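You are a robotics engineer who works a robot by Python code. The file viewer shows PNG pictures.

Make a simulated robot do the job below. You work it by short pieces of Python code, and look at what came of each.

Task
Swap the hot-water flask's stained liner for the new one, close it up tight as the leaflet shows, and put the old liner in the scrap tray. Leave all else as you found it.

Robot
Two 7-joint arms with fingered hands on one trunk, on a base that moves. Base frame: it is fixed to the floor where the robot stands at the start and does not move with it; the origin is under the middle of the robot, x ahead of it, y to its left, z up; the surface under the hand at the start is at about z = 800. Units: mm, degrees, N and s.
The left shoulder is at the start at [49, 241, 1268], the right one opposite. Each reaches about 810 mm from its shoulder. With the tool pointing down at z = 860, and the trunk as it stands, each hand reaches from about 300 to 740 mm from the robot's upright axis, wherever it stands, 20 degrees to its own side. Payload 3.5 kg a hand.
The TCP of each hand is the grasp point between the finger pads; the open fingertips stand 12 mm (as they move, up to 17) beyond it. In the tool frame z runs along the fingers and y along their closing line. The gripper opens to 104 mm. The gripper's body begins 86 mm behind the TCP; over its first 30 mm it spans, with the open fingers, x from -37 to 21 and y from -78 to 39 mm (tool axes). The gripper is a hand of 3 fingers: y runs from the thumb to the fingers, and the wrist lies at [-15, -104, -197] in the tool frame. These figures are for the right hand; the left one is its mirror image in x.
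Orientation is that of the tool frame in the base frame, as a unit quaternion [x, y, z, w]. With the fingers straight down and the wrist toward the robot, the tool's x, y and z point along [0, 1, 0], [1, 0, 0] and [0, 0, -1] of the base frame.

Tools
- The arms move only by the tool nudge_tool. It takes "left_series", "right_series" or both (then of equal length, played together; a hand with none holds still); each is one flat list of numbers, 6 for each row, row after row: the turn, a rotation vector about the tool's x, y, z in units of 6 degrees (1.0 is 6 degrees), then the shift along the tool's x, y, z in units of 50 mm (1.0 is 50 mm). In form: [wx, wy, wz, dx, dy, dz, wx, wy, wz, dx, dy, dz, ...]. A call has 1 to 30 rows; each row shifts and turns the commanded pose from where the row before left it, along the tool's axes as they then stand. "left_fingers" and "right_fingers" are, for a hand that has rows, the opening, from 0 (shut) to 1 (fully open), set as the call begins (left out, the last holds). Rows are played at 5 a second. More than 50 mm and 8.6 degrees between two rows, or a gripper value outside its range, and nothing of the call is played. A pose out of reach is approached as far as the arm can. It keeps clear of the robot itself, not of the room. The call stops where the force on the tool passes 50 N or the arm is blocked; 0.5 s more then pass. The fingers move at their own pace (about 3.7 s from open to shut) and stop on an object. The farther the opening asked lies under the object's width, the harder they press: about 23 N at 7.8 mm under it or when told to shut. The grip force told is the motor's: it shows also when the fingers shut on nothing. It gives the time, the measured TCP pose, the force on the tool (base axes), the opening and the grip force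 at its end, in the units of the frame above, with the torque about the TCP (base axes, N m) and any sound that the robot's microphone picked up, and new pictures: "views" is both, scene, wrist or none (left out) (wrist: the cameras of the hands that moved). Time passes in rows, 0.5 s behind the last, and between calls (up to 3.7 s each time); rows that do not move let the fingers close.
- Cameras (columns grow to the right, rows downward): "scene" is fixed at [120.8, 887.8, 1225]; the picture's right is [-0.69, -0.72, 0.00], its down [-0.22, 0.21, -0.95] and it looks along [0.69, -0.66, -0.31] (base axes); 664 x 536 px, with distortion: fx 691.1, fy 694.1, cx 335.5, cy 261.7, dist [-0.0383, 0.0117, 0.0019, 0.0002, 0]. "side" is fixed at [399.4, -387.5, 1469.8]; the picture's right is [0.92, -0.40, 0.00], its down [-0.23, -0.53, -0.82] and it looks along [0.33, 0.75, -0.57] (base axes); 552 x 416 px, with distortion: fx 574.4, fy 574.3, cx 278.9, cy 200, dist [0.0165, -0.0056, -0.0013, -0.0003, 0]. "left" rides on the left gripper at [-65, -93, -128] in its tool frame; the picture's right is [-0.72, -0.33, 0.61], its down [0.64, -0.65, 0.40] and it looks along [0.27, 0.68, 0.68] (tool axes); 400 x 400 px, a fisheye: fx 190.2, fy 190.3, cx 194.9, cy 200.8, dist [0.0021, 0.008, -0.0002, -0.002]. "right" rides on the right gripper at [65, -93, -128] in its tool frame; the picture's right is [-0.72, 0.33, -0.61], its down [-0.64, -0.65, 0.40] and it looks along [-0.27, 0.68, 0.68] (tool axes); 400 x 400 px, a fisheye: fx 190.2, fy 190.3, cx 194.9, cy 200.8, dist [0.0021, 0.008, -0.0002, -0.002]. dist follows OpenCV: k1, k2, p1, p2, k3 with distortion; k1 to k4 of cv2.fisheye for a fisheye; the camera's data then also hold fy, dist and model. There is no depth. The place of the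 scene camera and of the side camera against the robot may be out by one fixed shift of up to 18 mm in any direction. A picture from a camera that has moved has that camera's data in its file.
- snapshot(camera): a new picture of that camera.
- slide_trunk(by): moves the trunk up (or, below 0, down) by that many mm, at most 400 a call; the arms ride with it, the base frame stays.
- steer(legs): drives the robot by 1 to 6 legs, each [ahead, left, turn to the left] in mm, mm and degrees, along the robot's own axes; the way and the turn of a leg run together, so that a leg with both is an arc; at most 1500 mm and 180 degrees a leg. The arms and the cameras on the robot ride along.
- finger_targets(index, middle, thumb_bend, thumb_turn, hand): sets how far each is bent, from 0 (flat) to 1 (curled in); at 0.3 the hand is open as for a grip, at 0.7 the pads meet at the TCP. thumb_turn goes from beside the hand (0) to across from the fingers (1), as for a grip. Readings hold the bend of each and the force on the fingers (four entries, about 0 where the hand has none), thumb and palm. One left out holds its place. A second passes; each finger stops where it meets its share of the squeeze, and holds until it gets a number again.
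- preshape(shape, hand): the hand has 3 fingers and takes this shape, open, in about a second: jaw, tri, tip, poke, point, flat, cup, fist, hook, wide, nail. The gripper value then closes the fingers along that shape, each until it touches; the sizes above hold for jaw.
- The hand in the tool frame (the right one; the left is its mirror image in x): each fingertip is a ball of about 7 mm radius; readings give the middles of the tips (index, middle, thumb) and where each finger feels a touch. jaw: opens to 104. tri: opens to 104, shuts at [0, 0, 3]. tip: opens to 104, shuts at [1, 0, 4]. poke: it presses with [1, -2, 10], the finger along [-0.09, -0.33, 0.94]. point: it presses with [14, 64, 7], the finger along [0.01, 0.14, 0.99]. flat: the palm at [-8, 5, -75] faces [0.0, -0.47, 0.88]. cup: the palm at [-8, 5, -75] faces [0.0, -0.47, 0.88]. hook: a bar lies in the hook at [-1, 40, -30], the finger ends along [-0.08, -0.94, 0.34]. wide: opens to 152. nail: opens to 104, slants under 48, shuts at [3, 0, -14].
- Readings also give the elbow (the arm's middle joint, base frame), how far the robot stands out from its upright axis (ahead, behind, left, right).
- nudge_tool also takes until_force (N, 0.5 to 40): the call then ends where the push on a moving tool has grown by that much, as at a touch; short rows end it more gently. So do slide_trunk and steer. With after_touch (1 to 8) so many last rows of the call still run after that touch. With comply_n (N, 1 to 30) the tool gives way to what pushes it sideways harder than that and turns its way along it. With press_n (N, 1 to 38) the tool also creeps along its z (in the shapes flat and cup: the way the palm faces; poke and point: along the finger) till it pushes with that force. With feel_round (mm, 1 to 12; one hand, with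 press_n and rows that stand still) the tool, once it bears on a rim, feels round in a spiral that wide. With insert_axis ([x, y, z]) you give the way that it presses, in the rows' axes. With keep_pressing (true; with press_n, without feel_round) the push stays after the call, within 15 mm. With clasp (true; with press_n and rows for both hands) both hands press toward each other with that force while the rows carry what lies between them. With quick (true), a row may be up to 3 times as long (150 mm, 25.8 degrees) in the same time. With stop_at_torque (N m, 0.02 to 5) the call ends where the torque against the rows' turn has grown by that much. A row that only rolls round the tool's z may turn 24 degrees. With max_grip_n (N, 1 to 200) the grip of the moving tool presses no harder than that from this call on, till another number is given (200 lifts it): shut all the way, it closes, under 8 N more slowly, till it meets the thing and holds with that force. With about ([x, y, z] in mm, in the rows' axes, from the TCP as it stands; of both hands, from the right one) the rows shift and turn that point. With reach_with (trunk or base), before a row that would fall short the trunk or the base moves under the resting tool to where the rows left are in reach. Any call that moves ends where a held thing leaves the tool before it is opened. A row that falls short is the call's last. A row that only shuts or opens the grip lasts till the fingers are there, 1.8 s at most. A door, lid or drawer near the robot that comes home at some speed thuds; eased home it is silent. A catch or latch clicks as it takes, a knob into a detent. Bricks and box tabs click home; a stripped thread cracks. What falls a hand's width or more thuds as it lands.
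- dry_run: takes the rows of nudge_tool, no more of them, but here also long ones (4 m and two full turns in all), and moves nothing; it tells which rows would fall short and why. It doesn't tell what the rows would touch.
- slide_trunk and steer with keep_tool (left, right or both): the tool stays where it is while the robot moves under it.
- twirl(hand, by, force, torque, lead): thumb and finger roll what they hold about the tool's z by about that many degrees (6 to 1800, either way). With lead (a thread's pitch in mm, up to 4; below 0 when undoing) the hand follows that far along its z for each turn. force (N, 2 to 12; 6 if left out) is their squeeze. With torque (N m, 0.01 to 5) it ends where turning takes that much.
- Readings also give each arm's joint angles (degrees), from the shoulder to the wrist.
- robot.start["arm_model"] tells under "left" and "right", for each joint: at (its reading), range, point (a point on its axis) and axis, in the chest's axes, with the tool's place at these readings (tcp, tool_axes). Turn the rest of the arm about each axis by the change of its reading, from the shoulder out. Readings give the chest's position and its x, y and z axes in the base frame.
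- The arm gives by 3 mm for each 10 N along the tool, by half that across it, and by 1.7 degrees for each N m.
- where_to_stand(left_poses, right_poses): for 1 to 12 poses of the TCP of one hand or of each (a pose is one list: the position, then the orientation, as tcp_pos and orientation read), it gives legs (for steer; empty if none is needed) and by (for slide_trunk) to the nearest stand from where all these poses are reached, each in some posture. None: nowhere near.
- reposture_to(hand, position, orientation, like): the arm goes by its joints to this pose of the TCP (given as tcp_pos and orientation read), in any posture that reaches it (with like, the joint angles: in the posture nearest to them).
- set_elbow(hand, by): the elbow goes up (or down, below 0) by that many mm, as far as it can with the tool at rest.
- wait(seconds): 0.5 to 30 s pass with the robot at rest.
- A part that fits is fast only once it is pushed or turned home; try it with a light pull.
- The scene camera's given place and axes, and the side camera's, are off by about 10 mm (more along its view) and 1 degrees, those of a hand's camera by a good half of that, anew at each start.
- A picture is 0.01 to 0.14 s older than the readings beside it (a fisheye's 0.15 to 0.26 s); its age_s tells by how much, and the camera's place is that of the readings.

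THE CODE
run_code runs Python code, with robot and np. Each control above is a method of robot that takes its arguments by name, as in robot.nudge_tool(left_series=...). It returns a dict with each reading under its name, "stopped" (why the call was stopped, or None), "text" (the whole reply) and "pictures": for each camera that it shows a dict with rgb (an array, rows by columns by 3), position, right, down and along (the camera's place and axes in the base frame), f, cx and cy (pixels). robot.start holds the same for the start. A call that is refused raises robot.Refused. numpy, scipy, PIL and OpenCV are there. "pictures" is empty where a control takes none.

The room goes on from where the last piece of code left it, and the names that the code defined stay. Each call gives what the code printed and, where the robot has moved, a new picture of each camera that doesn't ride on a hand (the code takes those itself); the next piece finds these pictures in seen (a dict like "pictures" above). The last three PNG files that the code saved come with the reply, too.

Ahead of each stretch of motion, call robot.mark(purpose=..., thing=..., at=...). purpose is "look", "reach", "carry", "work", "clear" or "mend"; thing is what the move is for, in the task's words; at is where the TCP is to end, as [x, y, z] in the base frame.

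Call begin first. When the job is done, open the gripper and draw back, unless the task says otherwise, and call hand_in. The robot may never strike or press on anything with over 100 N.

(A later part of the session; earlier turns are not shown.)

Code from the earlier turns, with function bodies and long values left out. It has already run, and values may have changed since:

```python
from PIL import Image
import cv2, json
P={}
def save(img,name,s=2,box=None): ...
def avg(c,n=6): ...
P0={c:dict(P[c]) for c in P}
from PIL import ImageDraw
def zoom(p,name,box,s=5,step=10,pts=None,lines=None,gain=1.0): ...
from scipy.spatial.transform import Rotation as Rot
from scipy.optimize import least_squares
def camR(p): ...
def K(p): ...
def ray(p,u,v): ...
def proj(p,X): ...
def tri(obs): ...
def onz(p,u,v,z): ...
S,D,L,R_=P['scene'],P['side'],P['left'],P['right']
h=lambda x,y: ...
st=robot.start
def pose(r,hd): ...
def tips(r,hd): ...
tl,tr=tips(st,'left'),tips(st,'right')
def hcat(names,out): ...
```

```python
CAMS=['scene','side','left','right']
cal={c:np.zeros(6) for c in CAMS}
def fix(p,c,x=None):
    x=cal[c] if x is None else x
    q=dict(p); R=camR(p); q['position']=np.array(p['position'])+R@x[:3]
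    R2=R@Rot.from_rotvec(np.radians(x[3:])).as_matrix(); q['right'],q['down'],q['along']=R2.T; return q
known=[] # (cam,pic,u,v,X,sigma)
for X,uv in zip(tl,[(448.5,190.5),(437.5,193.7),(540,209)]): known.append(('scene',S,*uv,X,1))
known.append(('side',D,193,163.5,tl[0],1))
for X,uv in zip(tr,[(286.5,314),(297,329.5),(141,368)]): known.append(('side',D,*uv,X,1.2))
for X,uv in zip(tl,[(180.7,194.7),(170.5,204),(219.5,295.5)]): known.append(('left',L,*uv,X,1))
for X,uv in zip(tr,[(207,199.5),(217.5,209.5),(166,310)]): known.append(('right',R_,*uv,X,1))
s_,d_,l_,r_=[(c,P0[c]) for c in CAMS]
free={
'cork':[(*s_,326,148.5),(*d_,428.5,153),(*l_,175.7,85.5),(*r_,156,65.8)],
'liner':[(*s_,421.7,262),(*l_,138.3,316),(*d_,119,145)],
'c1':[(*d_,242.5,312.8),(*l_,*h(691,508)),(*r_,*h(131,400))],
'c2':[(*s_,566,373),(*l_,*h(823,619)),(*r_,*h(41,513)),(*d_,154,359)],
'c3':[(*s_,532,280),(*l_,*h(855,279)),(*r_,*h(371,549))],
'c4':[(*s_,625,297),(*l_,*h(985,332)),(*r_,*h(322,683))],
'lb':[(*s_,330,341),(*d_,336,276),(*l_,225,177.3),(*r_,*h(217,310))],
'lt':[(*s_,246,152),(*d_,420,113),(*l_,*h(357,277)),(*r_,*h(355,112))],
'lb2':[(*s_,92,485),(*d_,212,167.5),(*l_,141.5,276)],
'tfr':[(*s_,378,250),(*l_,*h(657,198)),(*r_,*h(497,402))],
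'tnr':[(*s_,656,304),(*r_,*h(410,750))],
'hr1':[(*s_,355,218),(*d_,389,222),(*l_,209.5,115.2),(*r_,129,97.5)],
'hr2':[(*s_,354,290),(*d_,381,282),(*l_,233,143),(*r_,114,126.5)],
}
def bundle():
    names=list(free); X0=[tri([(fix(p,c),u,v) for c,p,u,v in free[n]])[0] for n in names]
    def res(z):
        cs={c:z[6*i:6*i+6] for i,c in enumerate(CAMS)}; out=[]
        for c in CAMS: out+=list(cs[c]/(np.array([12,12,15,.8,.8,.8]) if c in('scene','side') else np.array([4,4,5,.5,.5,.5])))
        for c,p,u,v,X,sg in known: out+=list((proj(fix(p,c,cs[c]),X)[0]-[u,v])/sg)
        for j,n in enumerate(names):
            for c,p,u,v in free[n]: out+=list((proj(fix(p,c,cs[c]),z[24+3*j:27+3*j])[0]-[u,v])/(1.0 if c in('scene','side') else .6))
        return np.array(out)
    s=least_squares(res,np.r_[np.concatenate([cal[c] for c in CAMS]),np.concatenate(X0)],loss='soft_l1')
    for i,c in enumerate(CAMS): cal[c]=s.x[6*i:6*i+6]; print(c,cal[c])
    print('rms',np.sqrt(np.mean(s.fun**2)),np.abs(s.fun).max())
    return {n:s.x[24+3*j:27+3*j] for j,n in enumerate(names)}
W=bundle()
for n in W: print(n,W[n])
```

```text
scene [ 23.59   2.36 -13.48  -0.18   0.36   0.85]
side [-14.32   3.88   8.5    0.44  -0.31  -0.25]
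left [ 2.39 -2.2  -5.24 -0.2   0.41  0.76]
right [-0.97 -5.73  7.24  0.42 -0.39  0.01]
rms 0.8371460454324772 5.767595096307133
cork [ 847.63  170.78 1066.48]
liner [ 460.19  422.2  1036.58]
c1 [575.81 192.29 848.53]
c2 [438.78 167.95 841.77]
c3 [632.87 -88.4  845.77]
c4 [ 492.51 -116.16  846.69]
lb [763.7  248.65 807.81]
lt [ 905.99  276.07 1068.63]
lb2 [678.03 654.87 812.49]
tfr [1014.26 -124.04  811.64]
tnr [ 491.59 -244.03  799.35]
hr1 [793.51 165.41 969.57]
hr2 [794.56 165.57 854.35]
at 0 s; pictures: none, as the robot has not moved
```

```python
def circ(c,r,z,n=60):
    a=np.linspace(0,2*np.pi,n); return np.c_[c[0]+r*np.cos(a),c[1]+r*np.sin(a),np.full(n,z)]
Sf,Df,Lf,Rf=[fix(P0[c],c) for c in CAMS]
def prof(p,c,u,v):
    o,d=ray(p,u,v); t=np.dot(c[:2]-o[:2],d[:2])/np.dot(d[:2],d[:2]); X=o+t*d
    return np.round([np.cross(d[:2]/np.linalg.norm(d[:2]),(X-np.r_[c[:2],0])[:2]),X[2]],1)
F=W['cork'][:2]
for n,a,b in [('cork top',(311,149),(340.5,148.5)),('neck top',(305.8,160),(345.5,159.3)),('neck bot',(305.5,171.5),(346,171)),('skirt top',(288,186),(363.7,185.5)),('skirt bot',(288.3,199),(363.3,198.5)),('body',(289.3,210),(362.5,210)),('bottom',(361,311),(361,311)),('handle',(372.5,260),(383,260))]:
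    print(n,prof(Sf,F,*a),prof(Sf,F,*b))
for n,a,b in [('cork top',(411.5,152),(445,154.5)),('neck top',(404.5,162),(449,165)),('skirt top',(381.7,184),(465,192)),('bottom',(371,289),(439.5,297))]:
    print(n,prof(Df,F,*a),prof(Df,F,*b))
N=W['liner'][:2]
for n,a,b in [('top',(395.7,262),(447.5,262.5)),('neckbot',(395,283),(447,283)),('sh',(371,310),(467,310)),('body',(366.5,330),(472,330)),('body2',(365,430),(466,430)),('stand top',(357,451),(471.5,458)),('stand bot',(357.5,485),(469,492))]:
    print(n,prof(Sf,N,*a),prof(Sf,N,*b))
pr=[(21.3,1066.5),(29,1050),(29,1032),(55.5,1010),(55.5,992),(53.5,808)]
zoom(Sf,'a1.png',(270,130,410,340),5,lines=[proj(Sf,circ(F,r,z)) for r,z in pr])
zoom(Df,'a2.png',(340,130,490,330),5,lines=[proj(Df,circ(F,r,z)) for r,z in pr])
hcat(['a1.png','a2.png'],'a.png')
# rectified leaflet
lb,lt,lb2=W['lb'],W['lt'],W['lb2']
ex=(lb-lb2);ey=(lb-lt)
uu,vv=np.meshgrid(np.linspace(0,1,1500),np.linspace(0,1,1070))
X=lb2-ey+uu[...,None]*ex+vv[...,None]*ey
for p,n in((Sf,'b.png'),(Df,'c.png')):
    m=proj(p,X.reshape(-1,3)).reshape(1070,1500,2).astype(np.float32)
    Image.fromarray(cv2.remap(p['rgb'],m[...,0],m[...,1],cv2.INTER_CUBIC)).save(n)
print(tri([(Sf,377,228),(Df,364,236)]),tri([(Sf,375,291),(Df,361,286)]))
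```

```text
cork top [  22.6 1067.4] [ -21.5 1067.5]
neck top [  30.8 1051.2] [ -28.9 1051.3]
neck bot [  31.7 1033.8] [ -29.5 1033.6]
skirt top [  58.8 1012.5] [ -56.2 1011.5]
skirt bot [ 59.  992.5] [-55.6 991.4]
body [ 58.  975.3] [-54.4 973.4]
bottom [-51.9 807.2] [-51.9 807.2]
handle [-70.  893.4] [-86.4 894. ]
cork top [  22.7 1065.6] [ -21.7 1069. ]
neck top [  30.1 1048.6] [ -29.5 1054. ]
skirt top [  57.6 1009. ] [ -57.5 1017. ]
bottom [ 54.2 802.8] [-54.4 815. ]
top [  22.6 1036.1] [ -22.9 1037. ]
neckbot [  23.  1016.4] [ -23.1 1017.9]
sh [ 44.4 990.6] [-41.8 993.8]
body [ 48.4 971.1] [-47.1 975. ]
body2 [ 49.6 866.7] [-46.6 872.5]
stand top [ 57.4 843.7] [-53.2 843. ]
stand bot [ 57.  804.7] [-52.8 804.5]
(array([751.49, 161.42, 960.48]), [np.float64(0.8), np.float64(0.8)]) (array([755.4 , 161.37, 862.63]), [np.float64(0.1), np.float64(0.1)])
at 0 s; pictures: a.png, b.png, c.png
```

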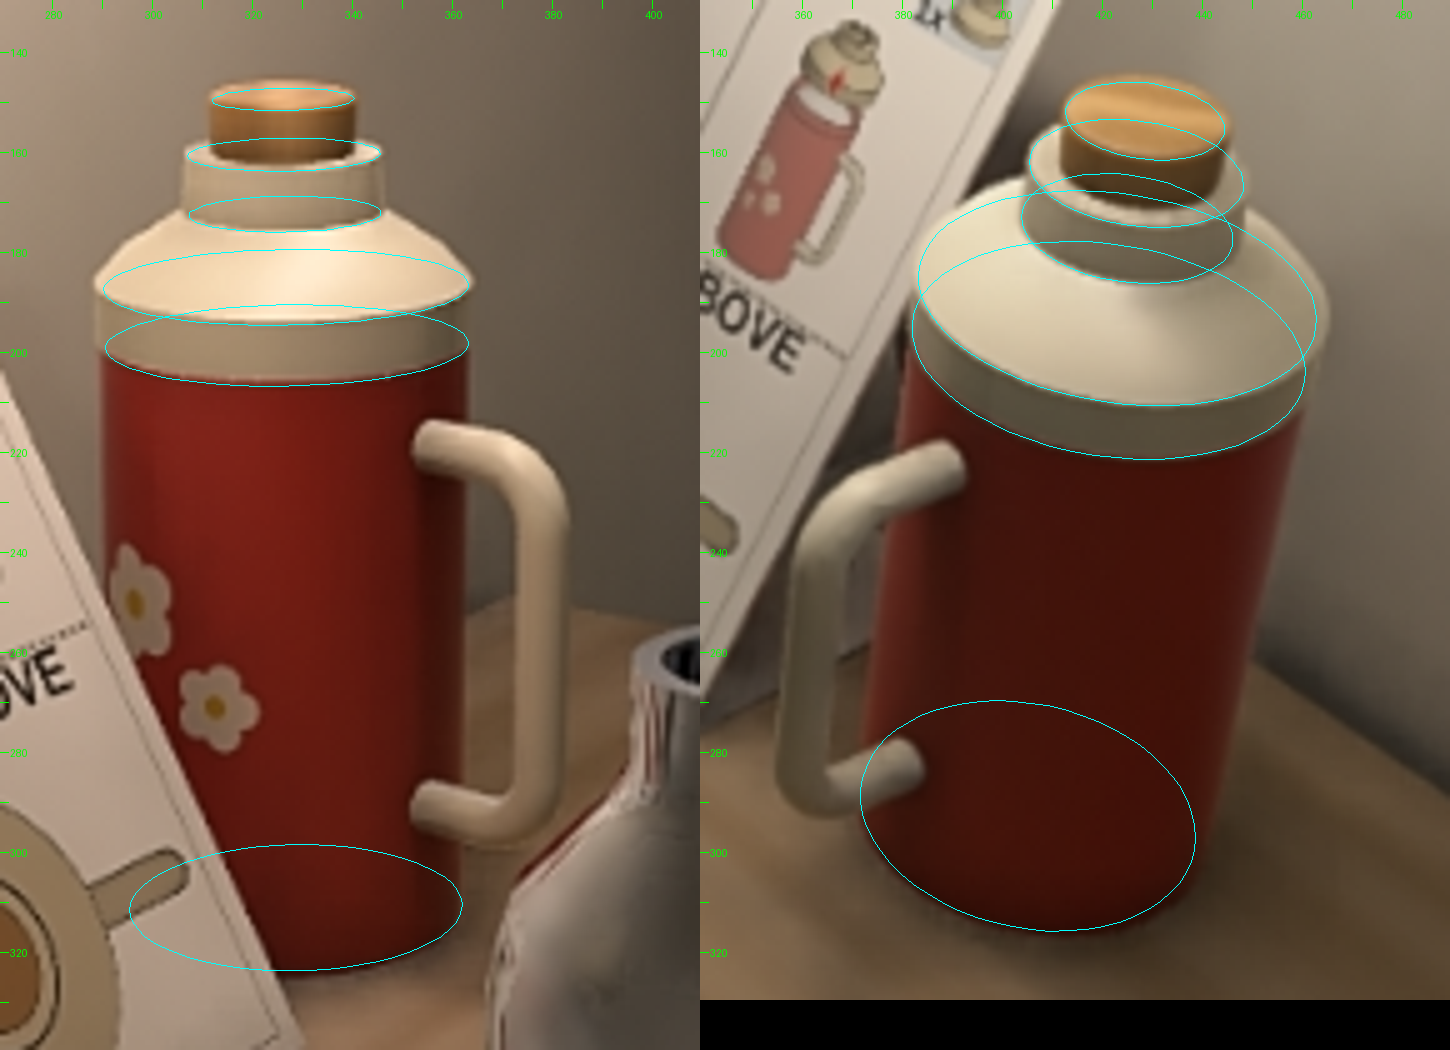

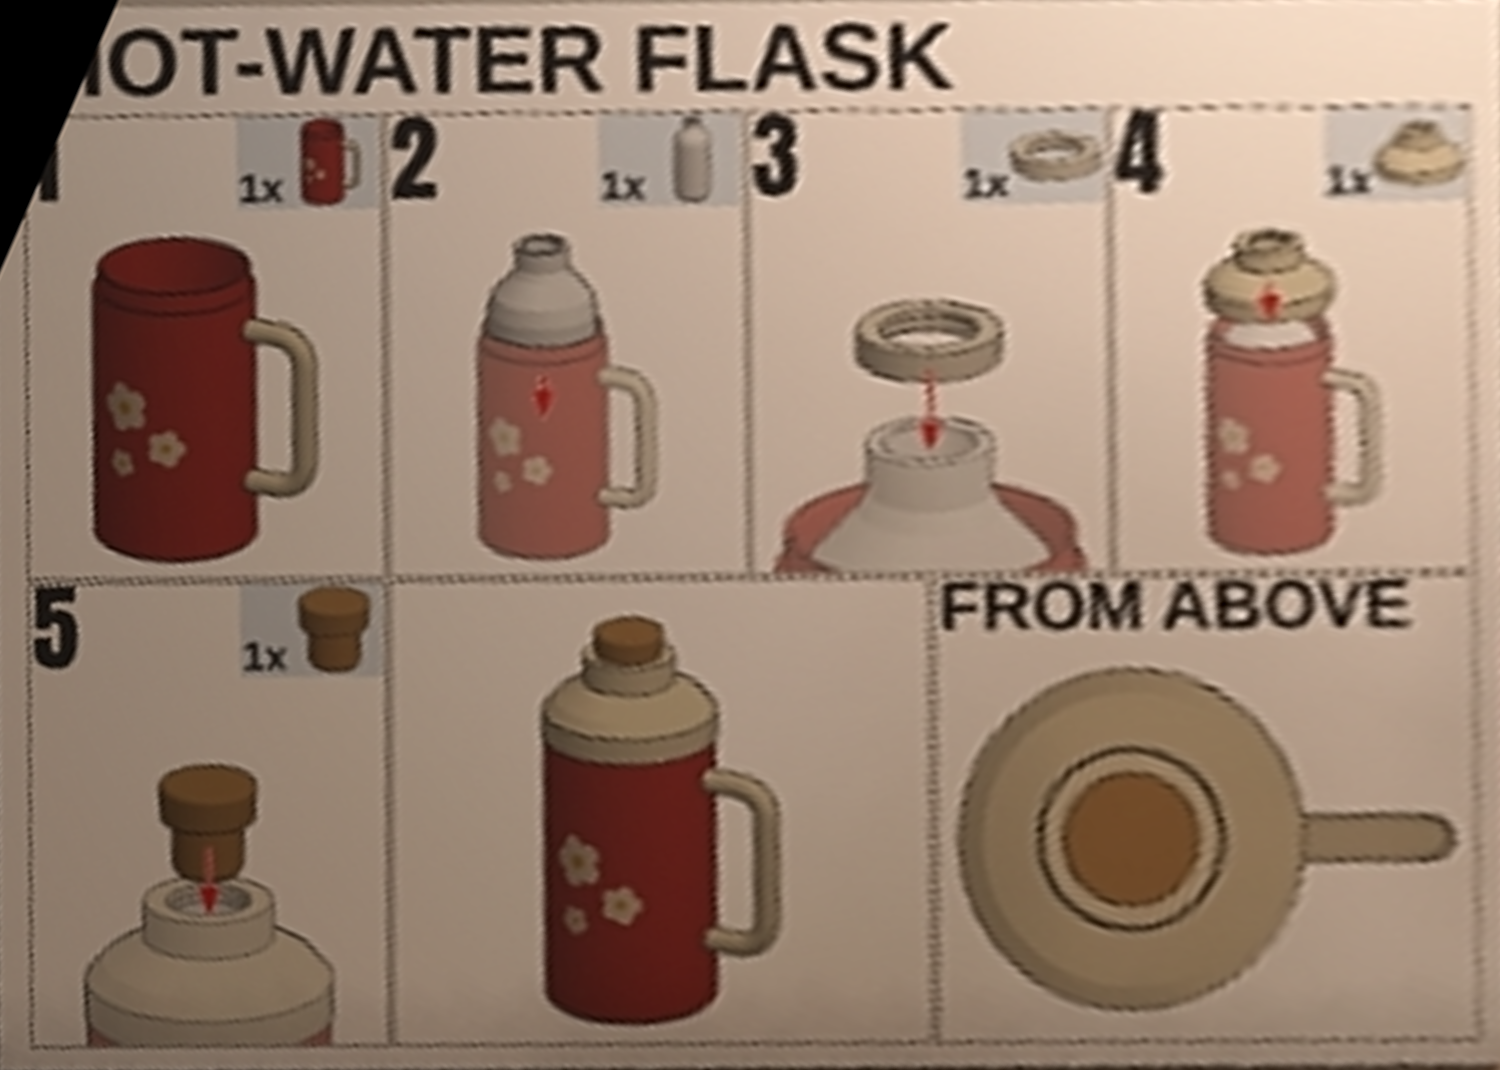

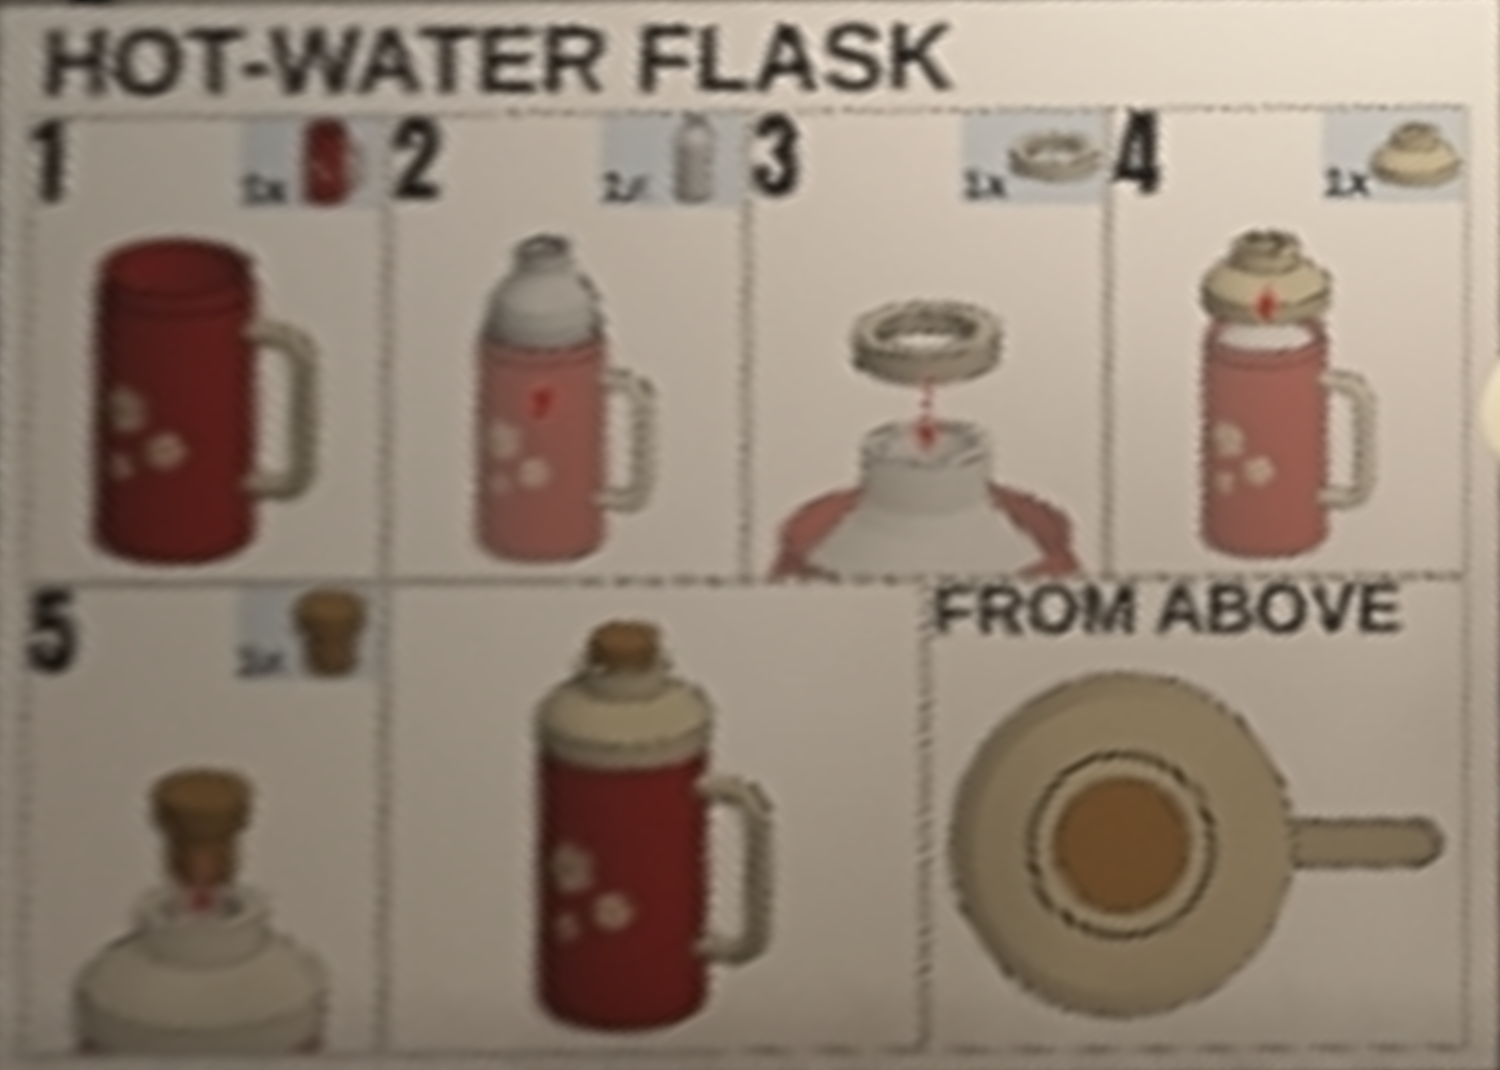

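```python
TH=np.radians(11.5); n_=np.array([np.cos(TH),np.sin(TH),0]); t_=np.array([-np.sin(TH),np.cos(TH),0]); Z=np.array([0,0,1.])
def uv(X): return np.array([np.dot(X[:2],n_[:2]),np.dot(X[:2],t_[:2])])
for k in W: print(k,uv(W[k]),W[k][2].round(1))
Rdown=Rot.from_matrix(np.array([[0,1,0],[1,0,0],[0,0,-1.]]).T)
def Rz(a): return Rot.from_euler('z',a,degrees=True)
def down(yaw): return Rz(yaw)*Rdown
def frame(z,y):
    z=np.array(z,float);z/=np.linalg.norm(z);y=np.array(y,float);y-=z*(y@z);y/=np.linalg.norm(y)
    return Rot.from_matrix(np.array([np.cross(y,z),y,z]).T)
def sideR(yaw,pitch,hd='right'):
    z=Rz(yaw).apply([np.cos(np.radians(pitch)),0,-np.sin(np.radians(pitch))]); y=Rz(yaw).apply([0,-1 if hd=='right' else 1,0]); return frame(z,y)
def PL(p,R): return [float(x) for x in np.r_[p,R.as_quat()]]
Fp=np.r_[F,1042]
for yaws in ([10],[-30,10,50],[-60,0,60]):
    r=robot.where_to_stand(left_poses=[PL(Fp,down(y)) for y in yaws]); print(yaws,r['text'] if isinstance(r,dict) else r)
    for yw in (10,40):
        r=robot.where_to_stand(left_poses=[PL(Fp,down(y)) for y in yaws],right_poses=[PL([750,161,930],sideR(yw,25))]*len(yaws)); print(yaws,yw,r['text'] if isinstance(r,dict) else r)
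# base rim
for z in (100,200,300,400,600):
    print(z,[np.linalg.norm(onz(Lf,*h(*q),z)[:2]).round() for q in [(995,673),(920,720),(885,820)]],[np.linalg.norm(onz(Rf,*h(*q),z)[:2]).round() for q in [(25,742),(120,775),(175,880)]])
zoom(L,'a.png',(200,180,400,400),4,gain=2)
zoom(R_,'b.png',(0,200,200,400),4,gain=2)
zoom(S,'c.png',(460,250,664,536),3,gain=2)
```

```text
cork [864.66  -1.64] 1066.5
liner [535.13 321.98] 1036.6
c1 [602.59  73.64] 848.5
c2 [463.46  77.1 ] 841.8
c3 [ 602.54 -212.8 ] 845.8
c4 [ 459.46 -212.02] 846.7
lb [797.94  91.4 ] 807.8
lt [942.85  89.91] 1068.6
lb2 [794.98 506.54] 812.5
tfr [ 969.17 -323.76] 811.6
tnr [ 433.06 -337.14] 799.3
hr1 [810.56   3.88] 969.6
hr2 [811.62   3.84] 854.3
[10] legs: [[225.0, -75.0, 0.0]]
by: 0.0
[10] 10 legs: [[225.0, 150.0, 0.0]]
by: -100.0
[10] 40 legs: [[225.0, 0.0, 0.0]]
by: -100.0
[-30, 10, 50] legs: [[225.0, 0.0, 0.0], [0.0, 0.0, -15.0]]
by: 0.0
[-30, 10, 50] 10 legs: [[225.0, 0.0, 0.0], [0.0, 0.0, 15.0]]
by: -200.0
[-30, 10, 50] 40 legs: [[225.0, 75.0, 0.0], [0.0, 0.0, -15.0]]
by: -100.0
[-60, 0, 60] legs: [[225.0, 0.0, 0.0], [0.0, 0.0, -15.0]]
by: -100.0
[-60, 0, 60] 10 legs: None
by: None
[-60, 0, 60] 40 legs: [[225.0, 75.0, 0.0], [0.0, 0.0, -15.0]]
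by: -100.0
100 [np.float64(235.0), np.float64(234.0), np.float64(232.0)] [np.float64(243.0), np.float64(222.0), np.float64(235.0)]
200 [np.float64(232.0), np.float64(251.0), np.float64(245.0)] [np.float64(240.0), np.float64(236.0), np.float64(229.0)]
300 [np.float64(236.0), np.float64(269.0), np.float64(260.0)] [np.float64(241.0), np.float64(249.0), np.float64(228.0)]
400 [np.float64(245.0), np.float64(287.0), np.float64(276.0)] [np.float64(245.0), np.float64(263.0), np.float64(232.0)]
600 [np.float64(278.0), np.float64(324.0), np.float64(313.0)] [np.float64(263.0), np.float64(290.0), np.float64(250.0)]
at 0 s; pictures: scene, side, a.png, b.png, c.png
```

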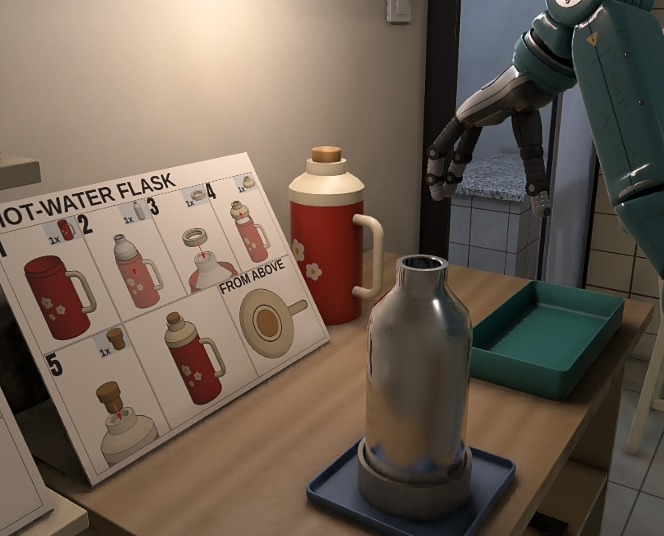

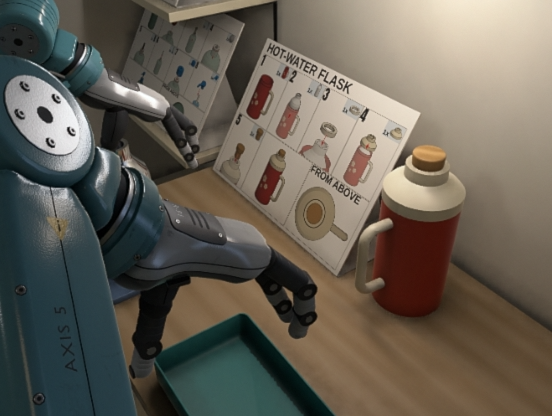

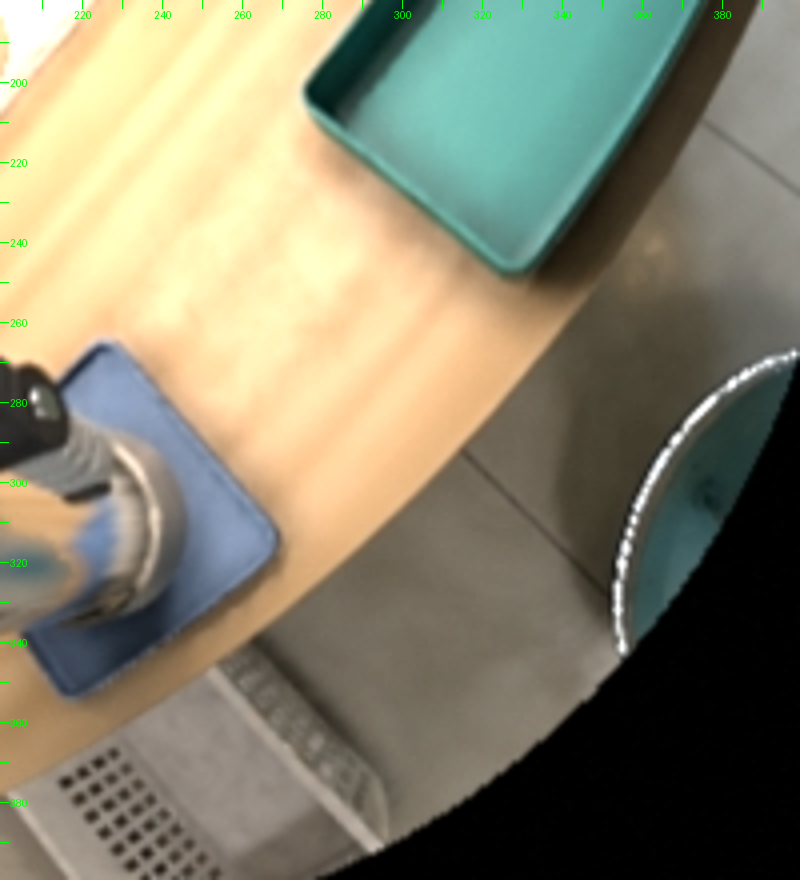

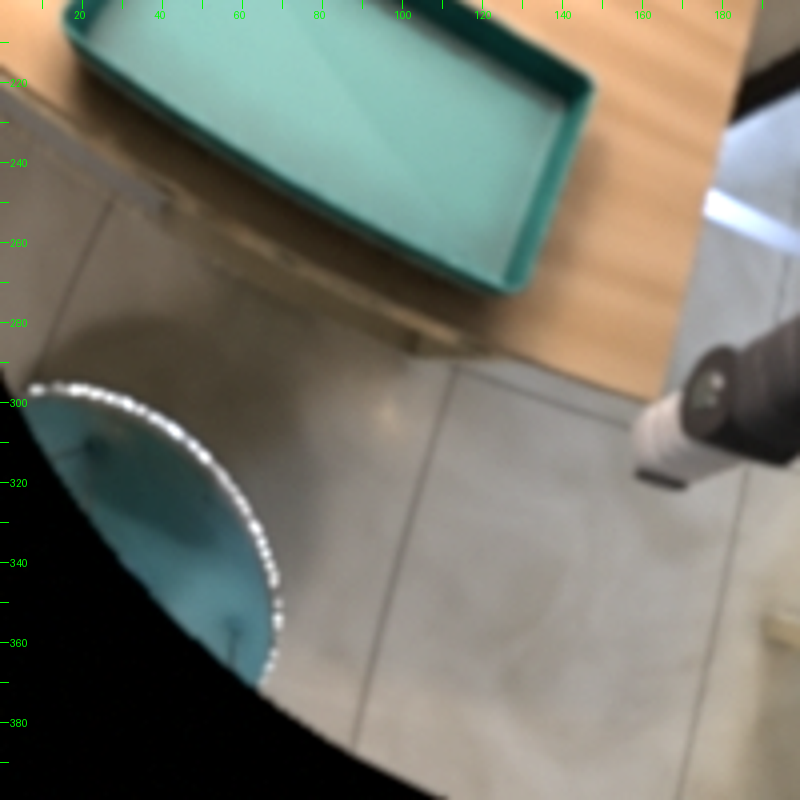

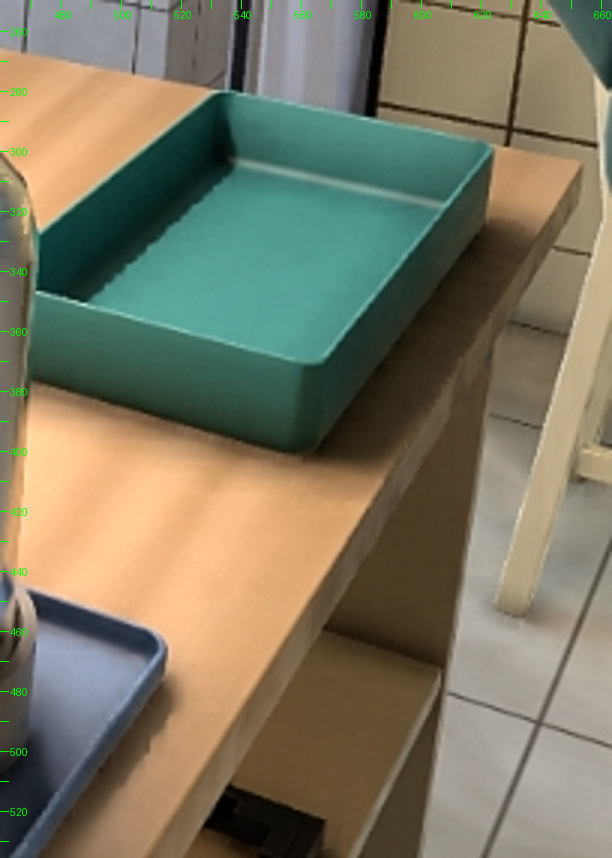

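```python
AM=robot.start['arm_model']
def rod(a,t):
    Kx=np.array([[0,-a[2],a[1]],[a[2],0,-a[0]],[-a[1],a[0],0]]); return np.eye(3)+np.sin(t)*Kx+(1-np.cos(t))*Kx@Kx
AMn={hd:dict(at=np.array(m['at']),rg=np.array(m['range']),pt=np.array(m['point']),ax=np.array(m['axis'])/np.linalg.norm(m['axis'],axis=1)[:,None],tcp=np.array(m['tcp']),R=Rot.from_matrix(np.array(m['tool_axes']).T).as_matrix()) for hd,m in AM.items()}
def fk(hd,q):
    m=AMn[hd];R=np.eye(3);p=np.zeros(3);pts=[];axs=[]
    for i in range(7):
        pts.append(R@m['pt'][i]+p);axs.append(R@m['ax'][i])
        Ri=rod(m['ax'][i],np.radians(q[i]-m['at'][i])); p=p+R@(m['pt'][i]-Ri@m['pt'][i]); R=R@Ri
    return R@m['tcp']+p,R@m['R'],np.array(pts),np.array(axs)
def chest(x,y,hdg,dz=0):
    C=Rz(hdg).as_matrix()@np.array(st['chest axes']).T; return np.array([x,y,0])+Rz(hdg).apply([29.5,0,1269.9+dz]),C
def chest_now(r): return np.array(r['chest position']),np.array(r['chest axes']).T
def ik(hd,p,R,ch,q0=None,it=60):
    m=AMn[hd];c,C=ch;pt=C.T@(p-c);Rt=C.T@R.as_matrix();q=m['at'].copy() if q0 is None else np.array(q0,float)
    lo,hi=m['rg'].T
    for k in range(it):
        pp,RR,pts,axs=fk(hd,q)
        e=np.r_[(pt-pp)/300,Rot.from_matrix(Rt@RR.T).as_rotvec()]
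        J=np.r_[np.cross(axs,pp-pts).T/300,axs.T]
        Ji=J.T@np.linalg.inv(J@J.T+1e-3*np.eye(6))
        g=np.exp(-(q-lo)/12)-np.exp(-(hi-q)/12)
        dq=Ji@e+(np.eye(7)-Ji@J)@g*0.5*(k<it-6)
        dq*=min(1,0.3/max(1e-9,np.abs(dq).max())); q=np.clip(q+np.degrees(dq),lo,hi)
    pp,RR,pts,axs=fk(hd,q)
    err=np.linalg.norm(pp-pt)+3*np.degrees(Rot.from_matrix(Rt@RR.T).magnitude())
    return q,err,min((q-lo).min(),(hi-q).min()),C@pts[3]+c
def T(n,t,z): return n*n_+t*t_+z*Z
for psi,t0,dz in [(0,0,0),(0,-80,0),(-11.5,-40,0),(-11.5,-100,0),(-20,-40,0),(-20,0,0)]:
    b=T(172,t0,0);ch=chest(b[0],b[1],11.5+psi,dz); print('stand',psi,t0,dz,b[:2])
    ok=[]
    for yaw in range(-90,91,15):
        q,e,mg,el=ik('left',Fp,down(yaw),ch,it=40)
        if e<2: ok.append((yaw,int(mg)))
    print('  neck',ok)
    for nm,p in (('lift',Fp+[0,0,200]),('new',np.r_[N,1027]),('newlift',np.r_[N,1100]),('table',T(690,200,840))):
        ok=[]
        for yaw in range(-60,91,30):
            q,e,mg,el=ik('left',p,down(yaw),ch,it=40)
            if e<2: ok.append((yaw,int(mg)))
        print('  ',nm,ok)
    ok=[]
    for yaw in (45,65):
        for pit in (0,20,35):
            q,e,mg,el=ik('right',np.array([750,161,925]),sideR(yaw,pit),ch,it=50)
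            if e<2: ok.append((yaw,pit,int(mg)))
    print('  handle',ok)
```

```text
stand 0 0 0 [168.55  34.29]
  neck [(0, 8)]
   lift []
   new [(-60, 26), (-30, 13), (0, 2), (60, 0), (90, 1)]
   newlift [(-60, 26), (-30, 13), (0, 2), (60, 0)]
   table [(-60, 45), (-30, 51), (0, 47), (30, 36), (60, 21), (90, 11)]
  handle [(45, 20, 19), (45, 35, 23), (65, 0, 11), (65, 20, 28), (65, 35, 34)]
stand 0 -80 0 [184.5 -44.1]
  neck [(-30, 17), (-15, 25), (0, 25), (15, 23), (30, 18)]
   lift [(0, 9)]
   new [(-60, 37), (-30, 25), (0, 13), (30, 4), (60, 4), (90, 6)]
   newlift [(-60, 32), (-30, 25), (0, 12), (30, 4), (60, 3), (90, 3)]
   table [(-60, 41), (-30, 52), (0, 51), (30, 41), (60, 26), (90, 16)]
  handle [(45, 20, 8), (45, 35, 11), (65, 0, 9), (65, 20, 18), (65, 35, 23)]
stand -11.5 -40 0 [176.52  -4.91]
  neck [(-60, 9), (-45, 37), (-30, 39), (-15, 39), (0, 36), (15, 30), (30, 25), (45, 21), (60, 17)]
   lift [(-30, 29), (0, 25), (30, 16)]
   new [(-60, 25), (-30, 13), (0, 1), (90, 0)]
   newlift [(-60, 22), (-30, 13), (0, 1), (90, 0)]
   table [(-60, 44), (-30, 48), (0, 39), (30, 37), (60, 22), (90, 14)]
  handle [(45, 20, 3), (45, 35, 5), (65, 0, 7), (65, 20, 13), (65, 35, 17)]
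stand -11.5 -100 0 [188.48 -63.7 ]
  neck [(-60, 23), (-45, 38), (-30, 39), (-15, 38), (0, 34), (15, 29), (30, 23), (45, 17), (60, 14), (75, 16)]
   lift [(-30, 27), (0, 24), (30, 15), (60, 9)]
   new [(-60, 23), (-30, 24), (0, 12), (30, 2), (90, 4)]
   newlift [(-60, 17), (-30, 23), (0, 11), (30, 1), (90, 3)]
   table [(-60, 42), (-30, 53), (0, 42), (30, 38), (60, 25), (90, 17)]
  handle [(65, 20, 3), (65, 35, 5)]
stand -20 -40 0 [176.52  -4.91]
  neck [(-75, 25), (-60, 34), (-45, 37), (-30, 37), (-15, 34), (0, 29), (15, 23), (30, 16), (45, 12), (60, 10), (75, 9)]
   lift [(-60, 22), (-30, 27), (0, 23), (30, 13), (60, 4)]
   new [(-60, 21), (-30, 12), (0, 0)]
   newlift [(-60, 16), (-30, 11), (0, 0)]
   table [(-60, 47), (-30, 42), (0, 33), (30, 30), (60, 22), (90, 15)]
  handle [(65, 20, 3), (65, 35, 5)]
stand -20 0 0 [168.55  34.29]
  neck [(-75, 10), (-60, 36), (-45, 38), (-30, 38), (-15, 35), (0, 30), (15, 24), (30, 18), (45, 13), (60, 11)]
   lift [(-60, 17), (-30, 27), (0, 22), (30, 11), (60, 9)]
   new [(-60, 16), (-30, 5)]
   newlift [(-60, 16), (-30, 4)]
   table [(-60, 48), (-30, 39), (0, 31), (30, 30), (60, 20), (90, 13)]
  handle [(45, 20, 1), (45, 35, 2), (65, 0, 1), (65, 20, 10), (65, 35, 13)]
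at 0 s; pictures: none, as the robot has not moved
```

```python
def caps(hd,q,ch):
    c,C=ch;pp,RR,pts,axs=fk(hd,q);w=lambda x:C@x+c
    sx=1 if hd=='right' else -1
    tl_=lambda v:w(pp+RR@(np.array(v,float)*[sx,1,1]))
    return [(w(pts[1]),w(pts[3]),62),(w(pts[3]),w(pts[5]),55),(w(pts[5]),tl_([-15,-60,-139]),45),(tl_([-15,-60,-139]),tl_([-8,15,-88]),30),(tl_([65,-93,-128]),tl_([40,-90,-150]),25),(tl_([-5,25,-80]),tl_([-3,40,-10]),24),(tl_([0,-45,-100]),tl_([0,-35,0]),14)]
def drawcaps(p,cs,name):
    im=p['rgb'].copy();ov=im.copy()
    for a,b,r in cs:
        for s in np.linspace(0,1,25):
            X=a+(b-a)*s;dd=(X-p['position'])@p['along']
            if dd>60:
                u=proj(p,X)[0]
                if abs(u).max()<2000: cv2.circle(ov,(int(u[0]),int(u[1])),int(r*p['f']/dd),(0,120,255),-1)
    Image.fromarray((im*.5+ov*.5).astype(np.uint8)).save(name)
def linerclear(cs,c=None):
    c=N if c is None else c;best=1e9
    for a,b,r in cs:
        for s in np.linspace(0,1,25):
            X=a+(b-a)*s;d=np.linalg.norm(X[:2]-c)
            for rr,zt in((48,990),(23,1037)):
                best=min(best,np.hypot(max(d-rr,0),max(X[2]-zt,0))-r)
    return round(best)
for psi,t0,dz in [(8,60,0),(11.5,30,0),(11.5,50,0),(11.5,50,-50)]:
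    b=T(172,t0,0);ch=chest(b[0],b[1],11.5+psi,dz); print('stand',psi,t0,dz,b[:2])
    ok=[]
    for yaw in range(-75,121,15):
        q,e,mg,el=ik('right',Fp,down(yaw),ch,it=40)
        if e<2: ok.append((yaw,int(mg)))
    print('  neck',ok)
    for nm,p in (('lift',Fp+[0,0,210]),('new',np.r_[N,1027]),('newlift',np.r_[N,1250]),('table',T(720,-200,840))):
        ok=[]
        for yaw in range(-30,121,30):
            q,e,mg,el=ik('right',p,down(yaw),ch,it=40)
            if e<2: ok.append((yaw,int(mg)))
        print('  ',nm,ok)
    ok=[]
    for yaw in (-25,-35,-45):
        for pit in (0,20,35):
            q,e,mg,el=ik('left',np.array([750,161,925]),sideR(yaw,pit,'left'),ch,it=50)
            if e<2: ok.append((yaw,pit,int(mg)))
    print('  handle',ok)
b=T(172,40,0);ch=chest(b[0],b[1],23,0)
ql=ik('left',np.array([750,161,925]),sideR(-35,20,'left'),ch);qr=ik('right',Fp,down(25),ch);print(ql,qr)
cs=caps('left',ql[0],ch)+caps('right',qr[0],ch);print(linerclear(cs))
drawcaps(Sf,cs,'a1.png');drawcaps(Df,cs,'a2.png');hcat(['a1.png','a2.png'],'a.png')
ch=chest_now(st);cs=caps('left',st['left_joint angles'],ch)+caps('right',st['right_joint angles'],ch)
drawcaps(Sf,cs,'a1.png');drawcaps(Df,cs,'a2.png');hcat(['a1.png','a2.png'],'b.png')
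```

```text
stand 8 60 0 [156.58  93.09]
  neck [(-30, 23), (-15, 31), (0, 36), (15, 41), (30, 43), (45, 43), (60, 40), (75, 15)]
   lift [(0, 27), (30, 34)]
   new [(30, 1), (60, 11), (90, 15), (120, 11)]
   newlift [(30, 1), (60, 10), (90, 13), (120, 7)]
   table [(-30, 31), (0, 47), (30, 51), (60, 64), (90, 52), (120, 27)]
  handle [(-25, 0, 5), (-25, 20, 8), (-25, 35, 11), (-35, 0, 11), (-35, 20, 13), (-35, 35, 17), (-45, 0, 15), (-45, 20, 17), (-45, 35, 21)]
stand 11.5 30 0 [162.57  63.69]
  neck [(-30, 25), (-15, 29), (0, 34), (15, 41), (30, 45), (45, 46), (60, 44), (75, 31)]
   lift [(0, 26), (30, 33), (60, 24)]
   new [(60, 9), (90, 13), (120, 10)]
   newlift [(60, 8), (90, 11), (120, 5)]
   table [(-30, 28), (0, 43), (30, 47), (60, 58), (90, 57), (120, 35)]
  handle [(-25, 0, 7), (-25, 20, 9), (-25, 35, 12), (-35, 0, 12), (-35, 20, 14), (-35, 35, 18), (-45, 0, 17), (-45, 20, 17), (-45, 35, 21)]
stand 11.5 50 0 [158.58  83.29]
  neck [(-45, 9), (-30, 24), (-15, 28), (0, 34), (15, 40), (30, 46), (45, 48), (60, 47), (75, 34)]
   lift [(0, 26), (30, 32), (60, 28)]
   new [(30, 3), (60, 13), (90, 17), (120, 14)]
   newlift [(30, 2), (60, 12), (90, 15), (120, 10)]
   table [(-30, 30), (0, 43), (30, 48), (60, 60), (90, 56), (120, 33)]
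  handle [(-25, 0, 1), (-25, 20, 6), (-25, 35, 9), (-35, 0, 8), (-35, 20, 11), (-35, 35, 14), (-45, 0, 13), (-45, 20, 15), (-45, 35, 19)]
stand 11.5 50 -50 [158.58  83.29]
  neck [(-45, 9), (-30, 22), (-15, 26), (0, 31), (15, 37), (30, 42), (45, 45), (60, 45), (75, 34)]
   lift [(0, 24), (30, 30)]
   new [(30, 3), (60, 13), (90, 17), (120, 14)]
   newlift [(30, 1), (60, 10), (90, 13), (120, 6)]
   table [(-30, 25), (0, 36), (30, 41), (60, 52), (90, 52), (120, 31)]
  handle [(-25, 0, 8), (-25, 20, 10), (-25, 35, 11), (-35, 0, 11), (-35, 20, 16), (-35, 35, 17), (-45, 0, 11), (-45, 20, 20), (-45, 35, 21)]
(array([ 34.02,  -9.63, -54.03,  61.45, -47.85, -34.11, 149.1 ]), np.float64(3.375198551455169e-11), np.float64(13.370230337990103), array([ 286.6 ,  308.53, 1020.69])) (array([ 79.71,  24.29, -66.88,  65.18,  48.84, -68.61,  36.98]), np.float64(1.6294537138059957e-13), np.float64(46.38814459783144), array([ 595.88, -111.67, 1205.2 ]))
77
at 0 s; pictures: a.png, b.png
```

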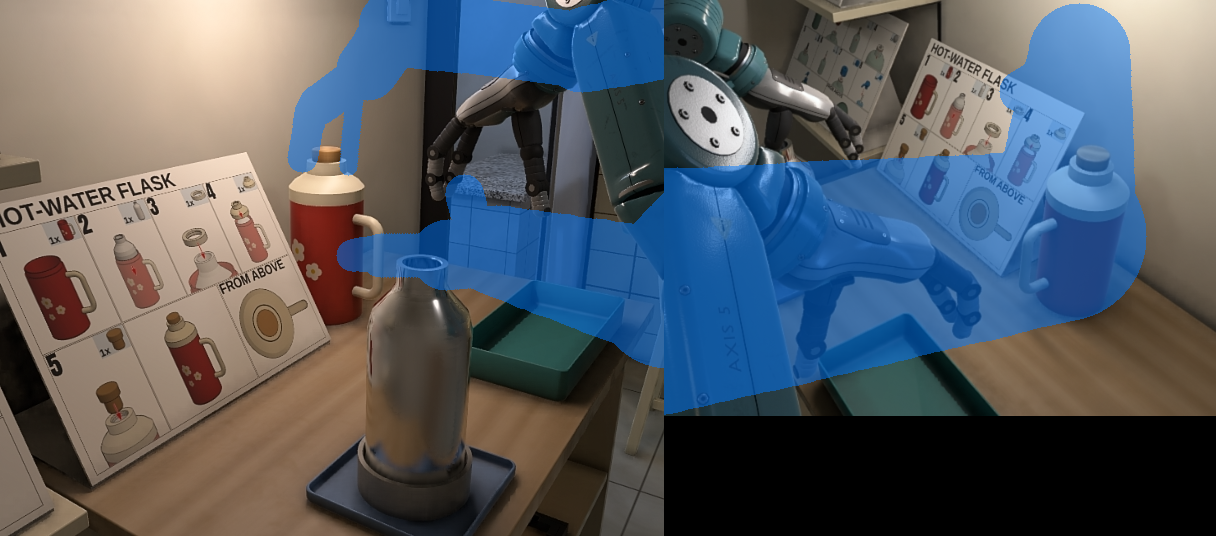

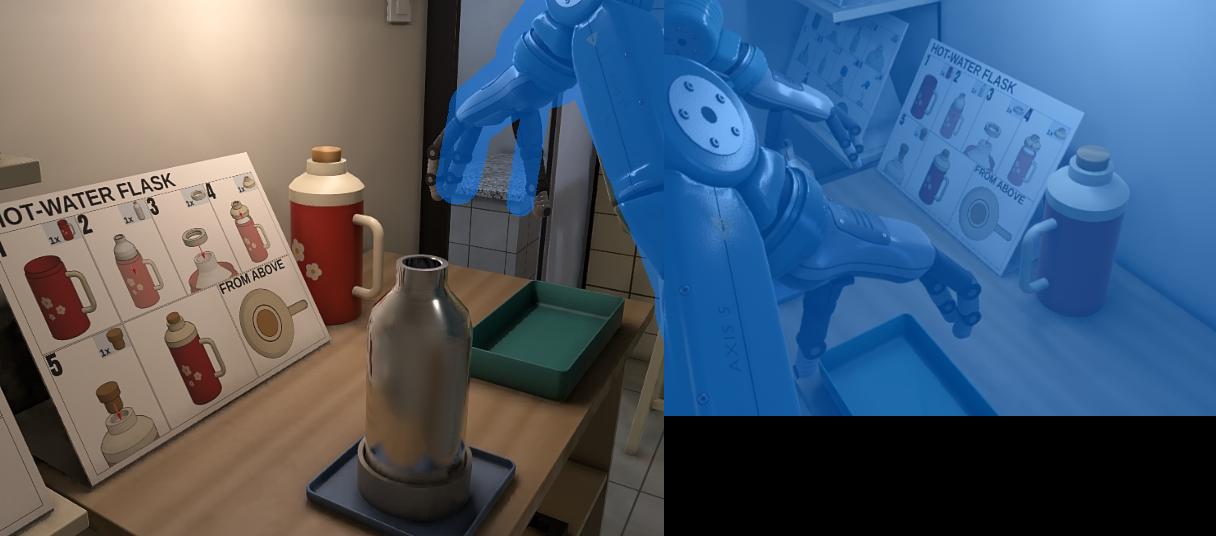

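```python
pl,Rl=pose(st,'left');q=np.array(st['left_joint angles'])
for s in np.linspace(0,1,6):
    b=T(170,35,0)*s;ch=chest(b[0],b[1],22*s,0)
    q,e,mg,el=ik('left',pl,Rl,ch,q,it=8);print(round(s,1),q,round(e,1),el,linerclear(caps('left',q,ch)))
cur=st
def rows_between(p0,R0,ps,Rs):
    out=[]
    for p,R in zip(ps,Rs):
        out+=list(np.degrees((R0.inv()*R).as_rotvec())/6)+list(R0.inv().apply(p-p0)/50);p0,R0=p,R
    return [float(x) for x in out]
from scipy.ndimage import gaussian_filter1d
from scipy.spatial.transform import Slerp
def path(p0,R0,wps,step=30,astep=7,n=None,blend=0.0,ease=True):
    ps=[np.array(p0,float)]+[np.array(w[0],float) for w in wps];Rs=[R0]
    for w in wps: Rs.append(w[1] if w[1] is not None else Rs[-1])
    d=[max(np.linalg.norm(ps[i+1]-ps[i])/step,np.degrees((Rs[i].inv()*Rs[i+1]).magnitude())/astep,1e-3) for i in range(len(wps))]
    s=np.r_[0,np.cumsum(d)];need=max(1,int(np.ceil(s[-1]+(1.5 if ease else 0)-1e-6)))
    n=need if n is None else n
    w=np.ones(n)
    if ease and n>=4: w[0]=.55;w[-1]=.35;w[-2]=.75
    u=np.minimum(np.cumsum(w)/w.sum()*s[-1],s[-1])
    g=np.linspace(0,s[-1],401);PP=np.array([np.interp(g,s,np.array(ps)[:,k]) for k in range(3)]).T
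    if blend>0:
        E=np.r_[2*PP[0]-PP[:0:-1],PP,2*PP[-1]-PP[-2::-1]];PP=gaussian_filter1d(E,blend/s[-1]*400,axis=0)[400:801]
    P_=np.array([np.interp(u,g,PP[:,k]) for k in range(3)]).T
    RR=Slerp(s,Rot.concatenate(Rs))(u)
    return P_,[RR[i] for i in range(n)]
def plan(left=None,right=None,hold=0,**kw):
    H={k:v for k,v in(('left',left),('right',right)) if v is not None}
    n=kw.pop('n',None) or max(len(path(*pose(cur,k),v,**kw)[0]) for k,v in H.items())
    return {k+'_series':rows_between(*pose(cur,k),*path(*pose(cur,k),v,n=n,**kw))+[0.0]*6*hold for k,v in H.items()}
def yawof(R): y=R.apply([0,1,0]);return np.degrees(np.arctan2(y[1],y[0]))
def show(r,hands=('left','right')):
    print('t',r['t'],'stopped:',r['stopped'],{k:v for k,v in r.items() if k not in st and k!='pictures'})
    for hd in hands:
        p,R=pose(r,hd)
        print(' ',hd,p,'z',R.apply([0,0,1]).round(3).tolist(),'yaw %.1f'%yawof(R),'F',np.array(r[hd+'_ft_force']),'T',np.array(r[hd+'_torque']),'w',r[hd+'_grip_width'],'g',r[hd+'_finger_force'],np.array(r[hd+'_finger forces']))
        print('     q',np.array(r[hd+'_joint angles']),'el',np.array(r[hd+'_elbow']),'tips',np.array(r[hd+'_fingertips']).tolist())
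def move(left=None,right=None,step=30,astep=7,n=None,blend=0.0,ease=True,hold=0,quiet=False,**kw):
    global cur
    cur=robot.nudge_tool(**plan(left,right,hold=hold,step=step,astep=astep,n=n,blend=blend,ease=ease),**kw)
    if not quiet: show(cur,[k for k,v in(('left',left),('right',right)) if v is not None])
    return cur
def look(*cs,n=4): return [fix(avg(c,n),c) for c in cs]
```

```text
0.0 [  37.     30.97   -9.19  121.14   31.13 -107.62   23.76] 0.0 [ 212.87  391.78 1062.89] 108
0.2 [  40.12   32.35  -18.9   124.85   33.94 -107.19   31.28] 0.0 [ 223.21  423.52 1072.36] 108
0.4 [  44.4    33.18  -28.76  128.26   36.46 -106.62   38.56] 0.0 [ 235.71  452.55 1084.35] 108
0.6 [  49.48   33.16  -38.44  131.43   38.66 -106.02   45.51] 0.0 [ 250.11  478.22 1097.98] 108
0.8 [  55.     32.24  -47.72  134.43   40.66 -105.4    52.19] 0.0 [ 266.06  500.66 1112.97] 108
1.0 [  60.74   30.47  -56.44  137.31   42.55 -104.69   58.73] 0.0 [ 283.26  520.22 1129.48] 108
at 0 s; pictures: none, as the robot has not moved
```

```python
robot.mark(purpose='reach',thing='hot-water flask',at=[750,161,920])
cur=robot.steer(legs=[[170,35,22]],keep_tool='left')
print(cur['text'])
```

```text
t: 3.9
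left_tcp_pos: [482.7, 283.0, 1067.2]
left_orientation: [0.705, 0.709, -0.002, 0.001]
left_ft_force: [0.0, -0.5, -0.8]
left_torque: [-0.01, -0.01, -0.03]
left_grip_width: 103.7
left_finger_force: 0.2
left_shape: jaw
left_bend: [0.3, 0.3, 0.3, 0.97]
left_finger forces: [0.1, 0.1, 0.0, 0.1, 0.0, 0.0]
left_fingertips: [[-5.8, 58.1, 2.9], [11.3, 59.2, 3.5], [0.0, -58.9, 2.7]]
left_joint angles: [46.7, 19.8, -42.0, 137.2, 32.2, -115.2, 43.5]
left_elbow: [270.9, 464.2, 1067.5]
right_tcp_pos: [620.8, 160.6, 1130.4]
right_orientation: [0.556, 0.831, 0.0, 0.001]
right_ft_force: [0.7, 0.3, 0.2]
right_torque: [0.0, 0.0, -0.01]
right_grip_width: 103.5
right_finger_force: 0.1
right_shape: jaw
right_bend: [0.3, 0.3, 0.3, 0.97]
right_finger forces: [0.0, 0.0, 0.0, 0.1, 0.0, 0.0]
right_fingertips: [[5.4, 58.4, 2.8], [-10.9, 59.1, 3.8], [-0.2, -58.8, 2.4]]
right_joint angles: [72.4, 22.6, -52.8, 119.1, 42.1, -115.1, 66.4]
right_elbow: [582.5, -124.5, 1175.0]
trunk travel left (down, up): [-364.0, 390.0]
robot x, y, heading: [159.1, 62.4, 22.5]
stands out: [540.0, 240.0, 397.0, 406.0]
chest position: [185.9, 77.2, 1269.3]
chest axes: [[0.921, 0.3808, -0.082], [-0.382, 0.9242, 0.0001], [0.0758, 0.0312, 0.9966]]
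at 4 s; pictures: scene, side
```

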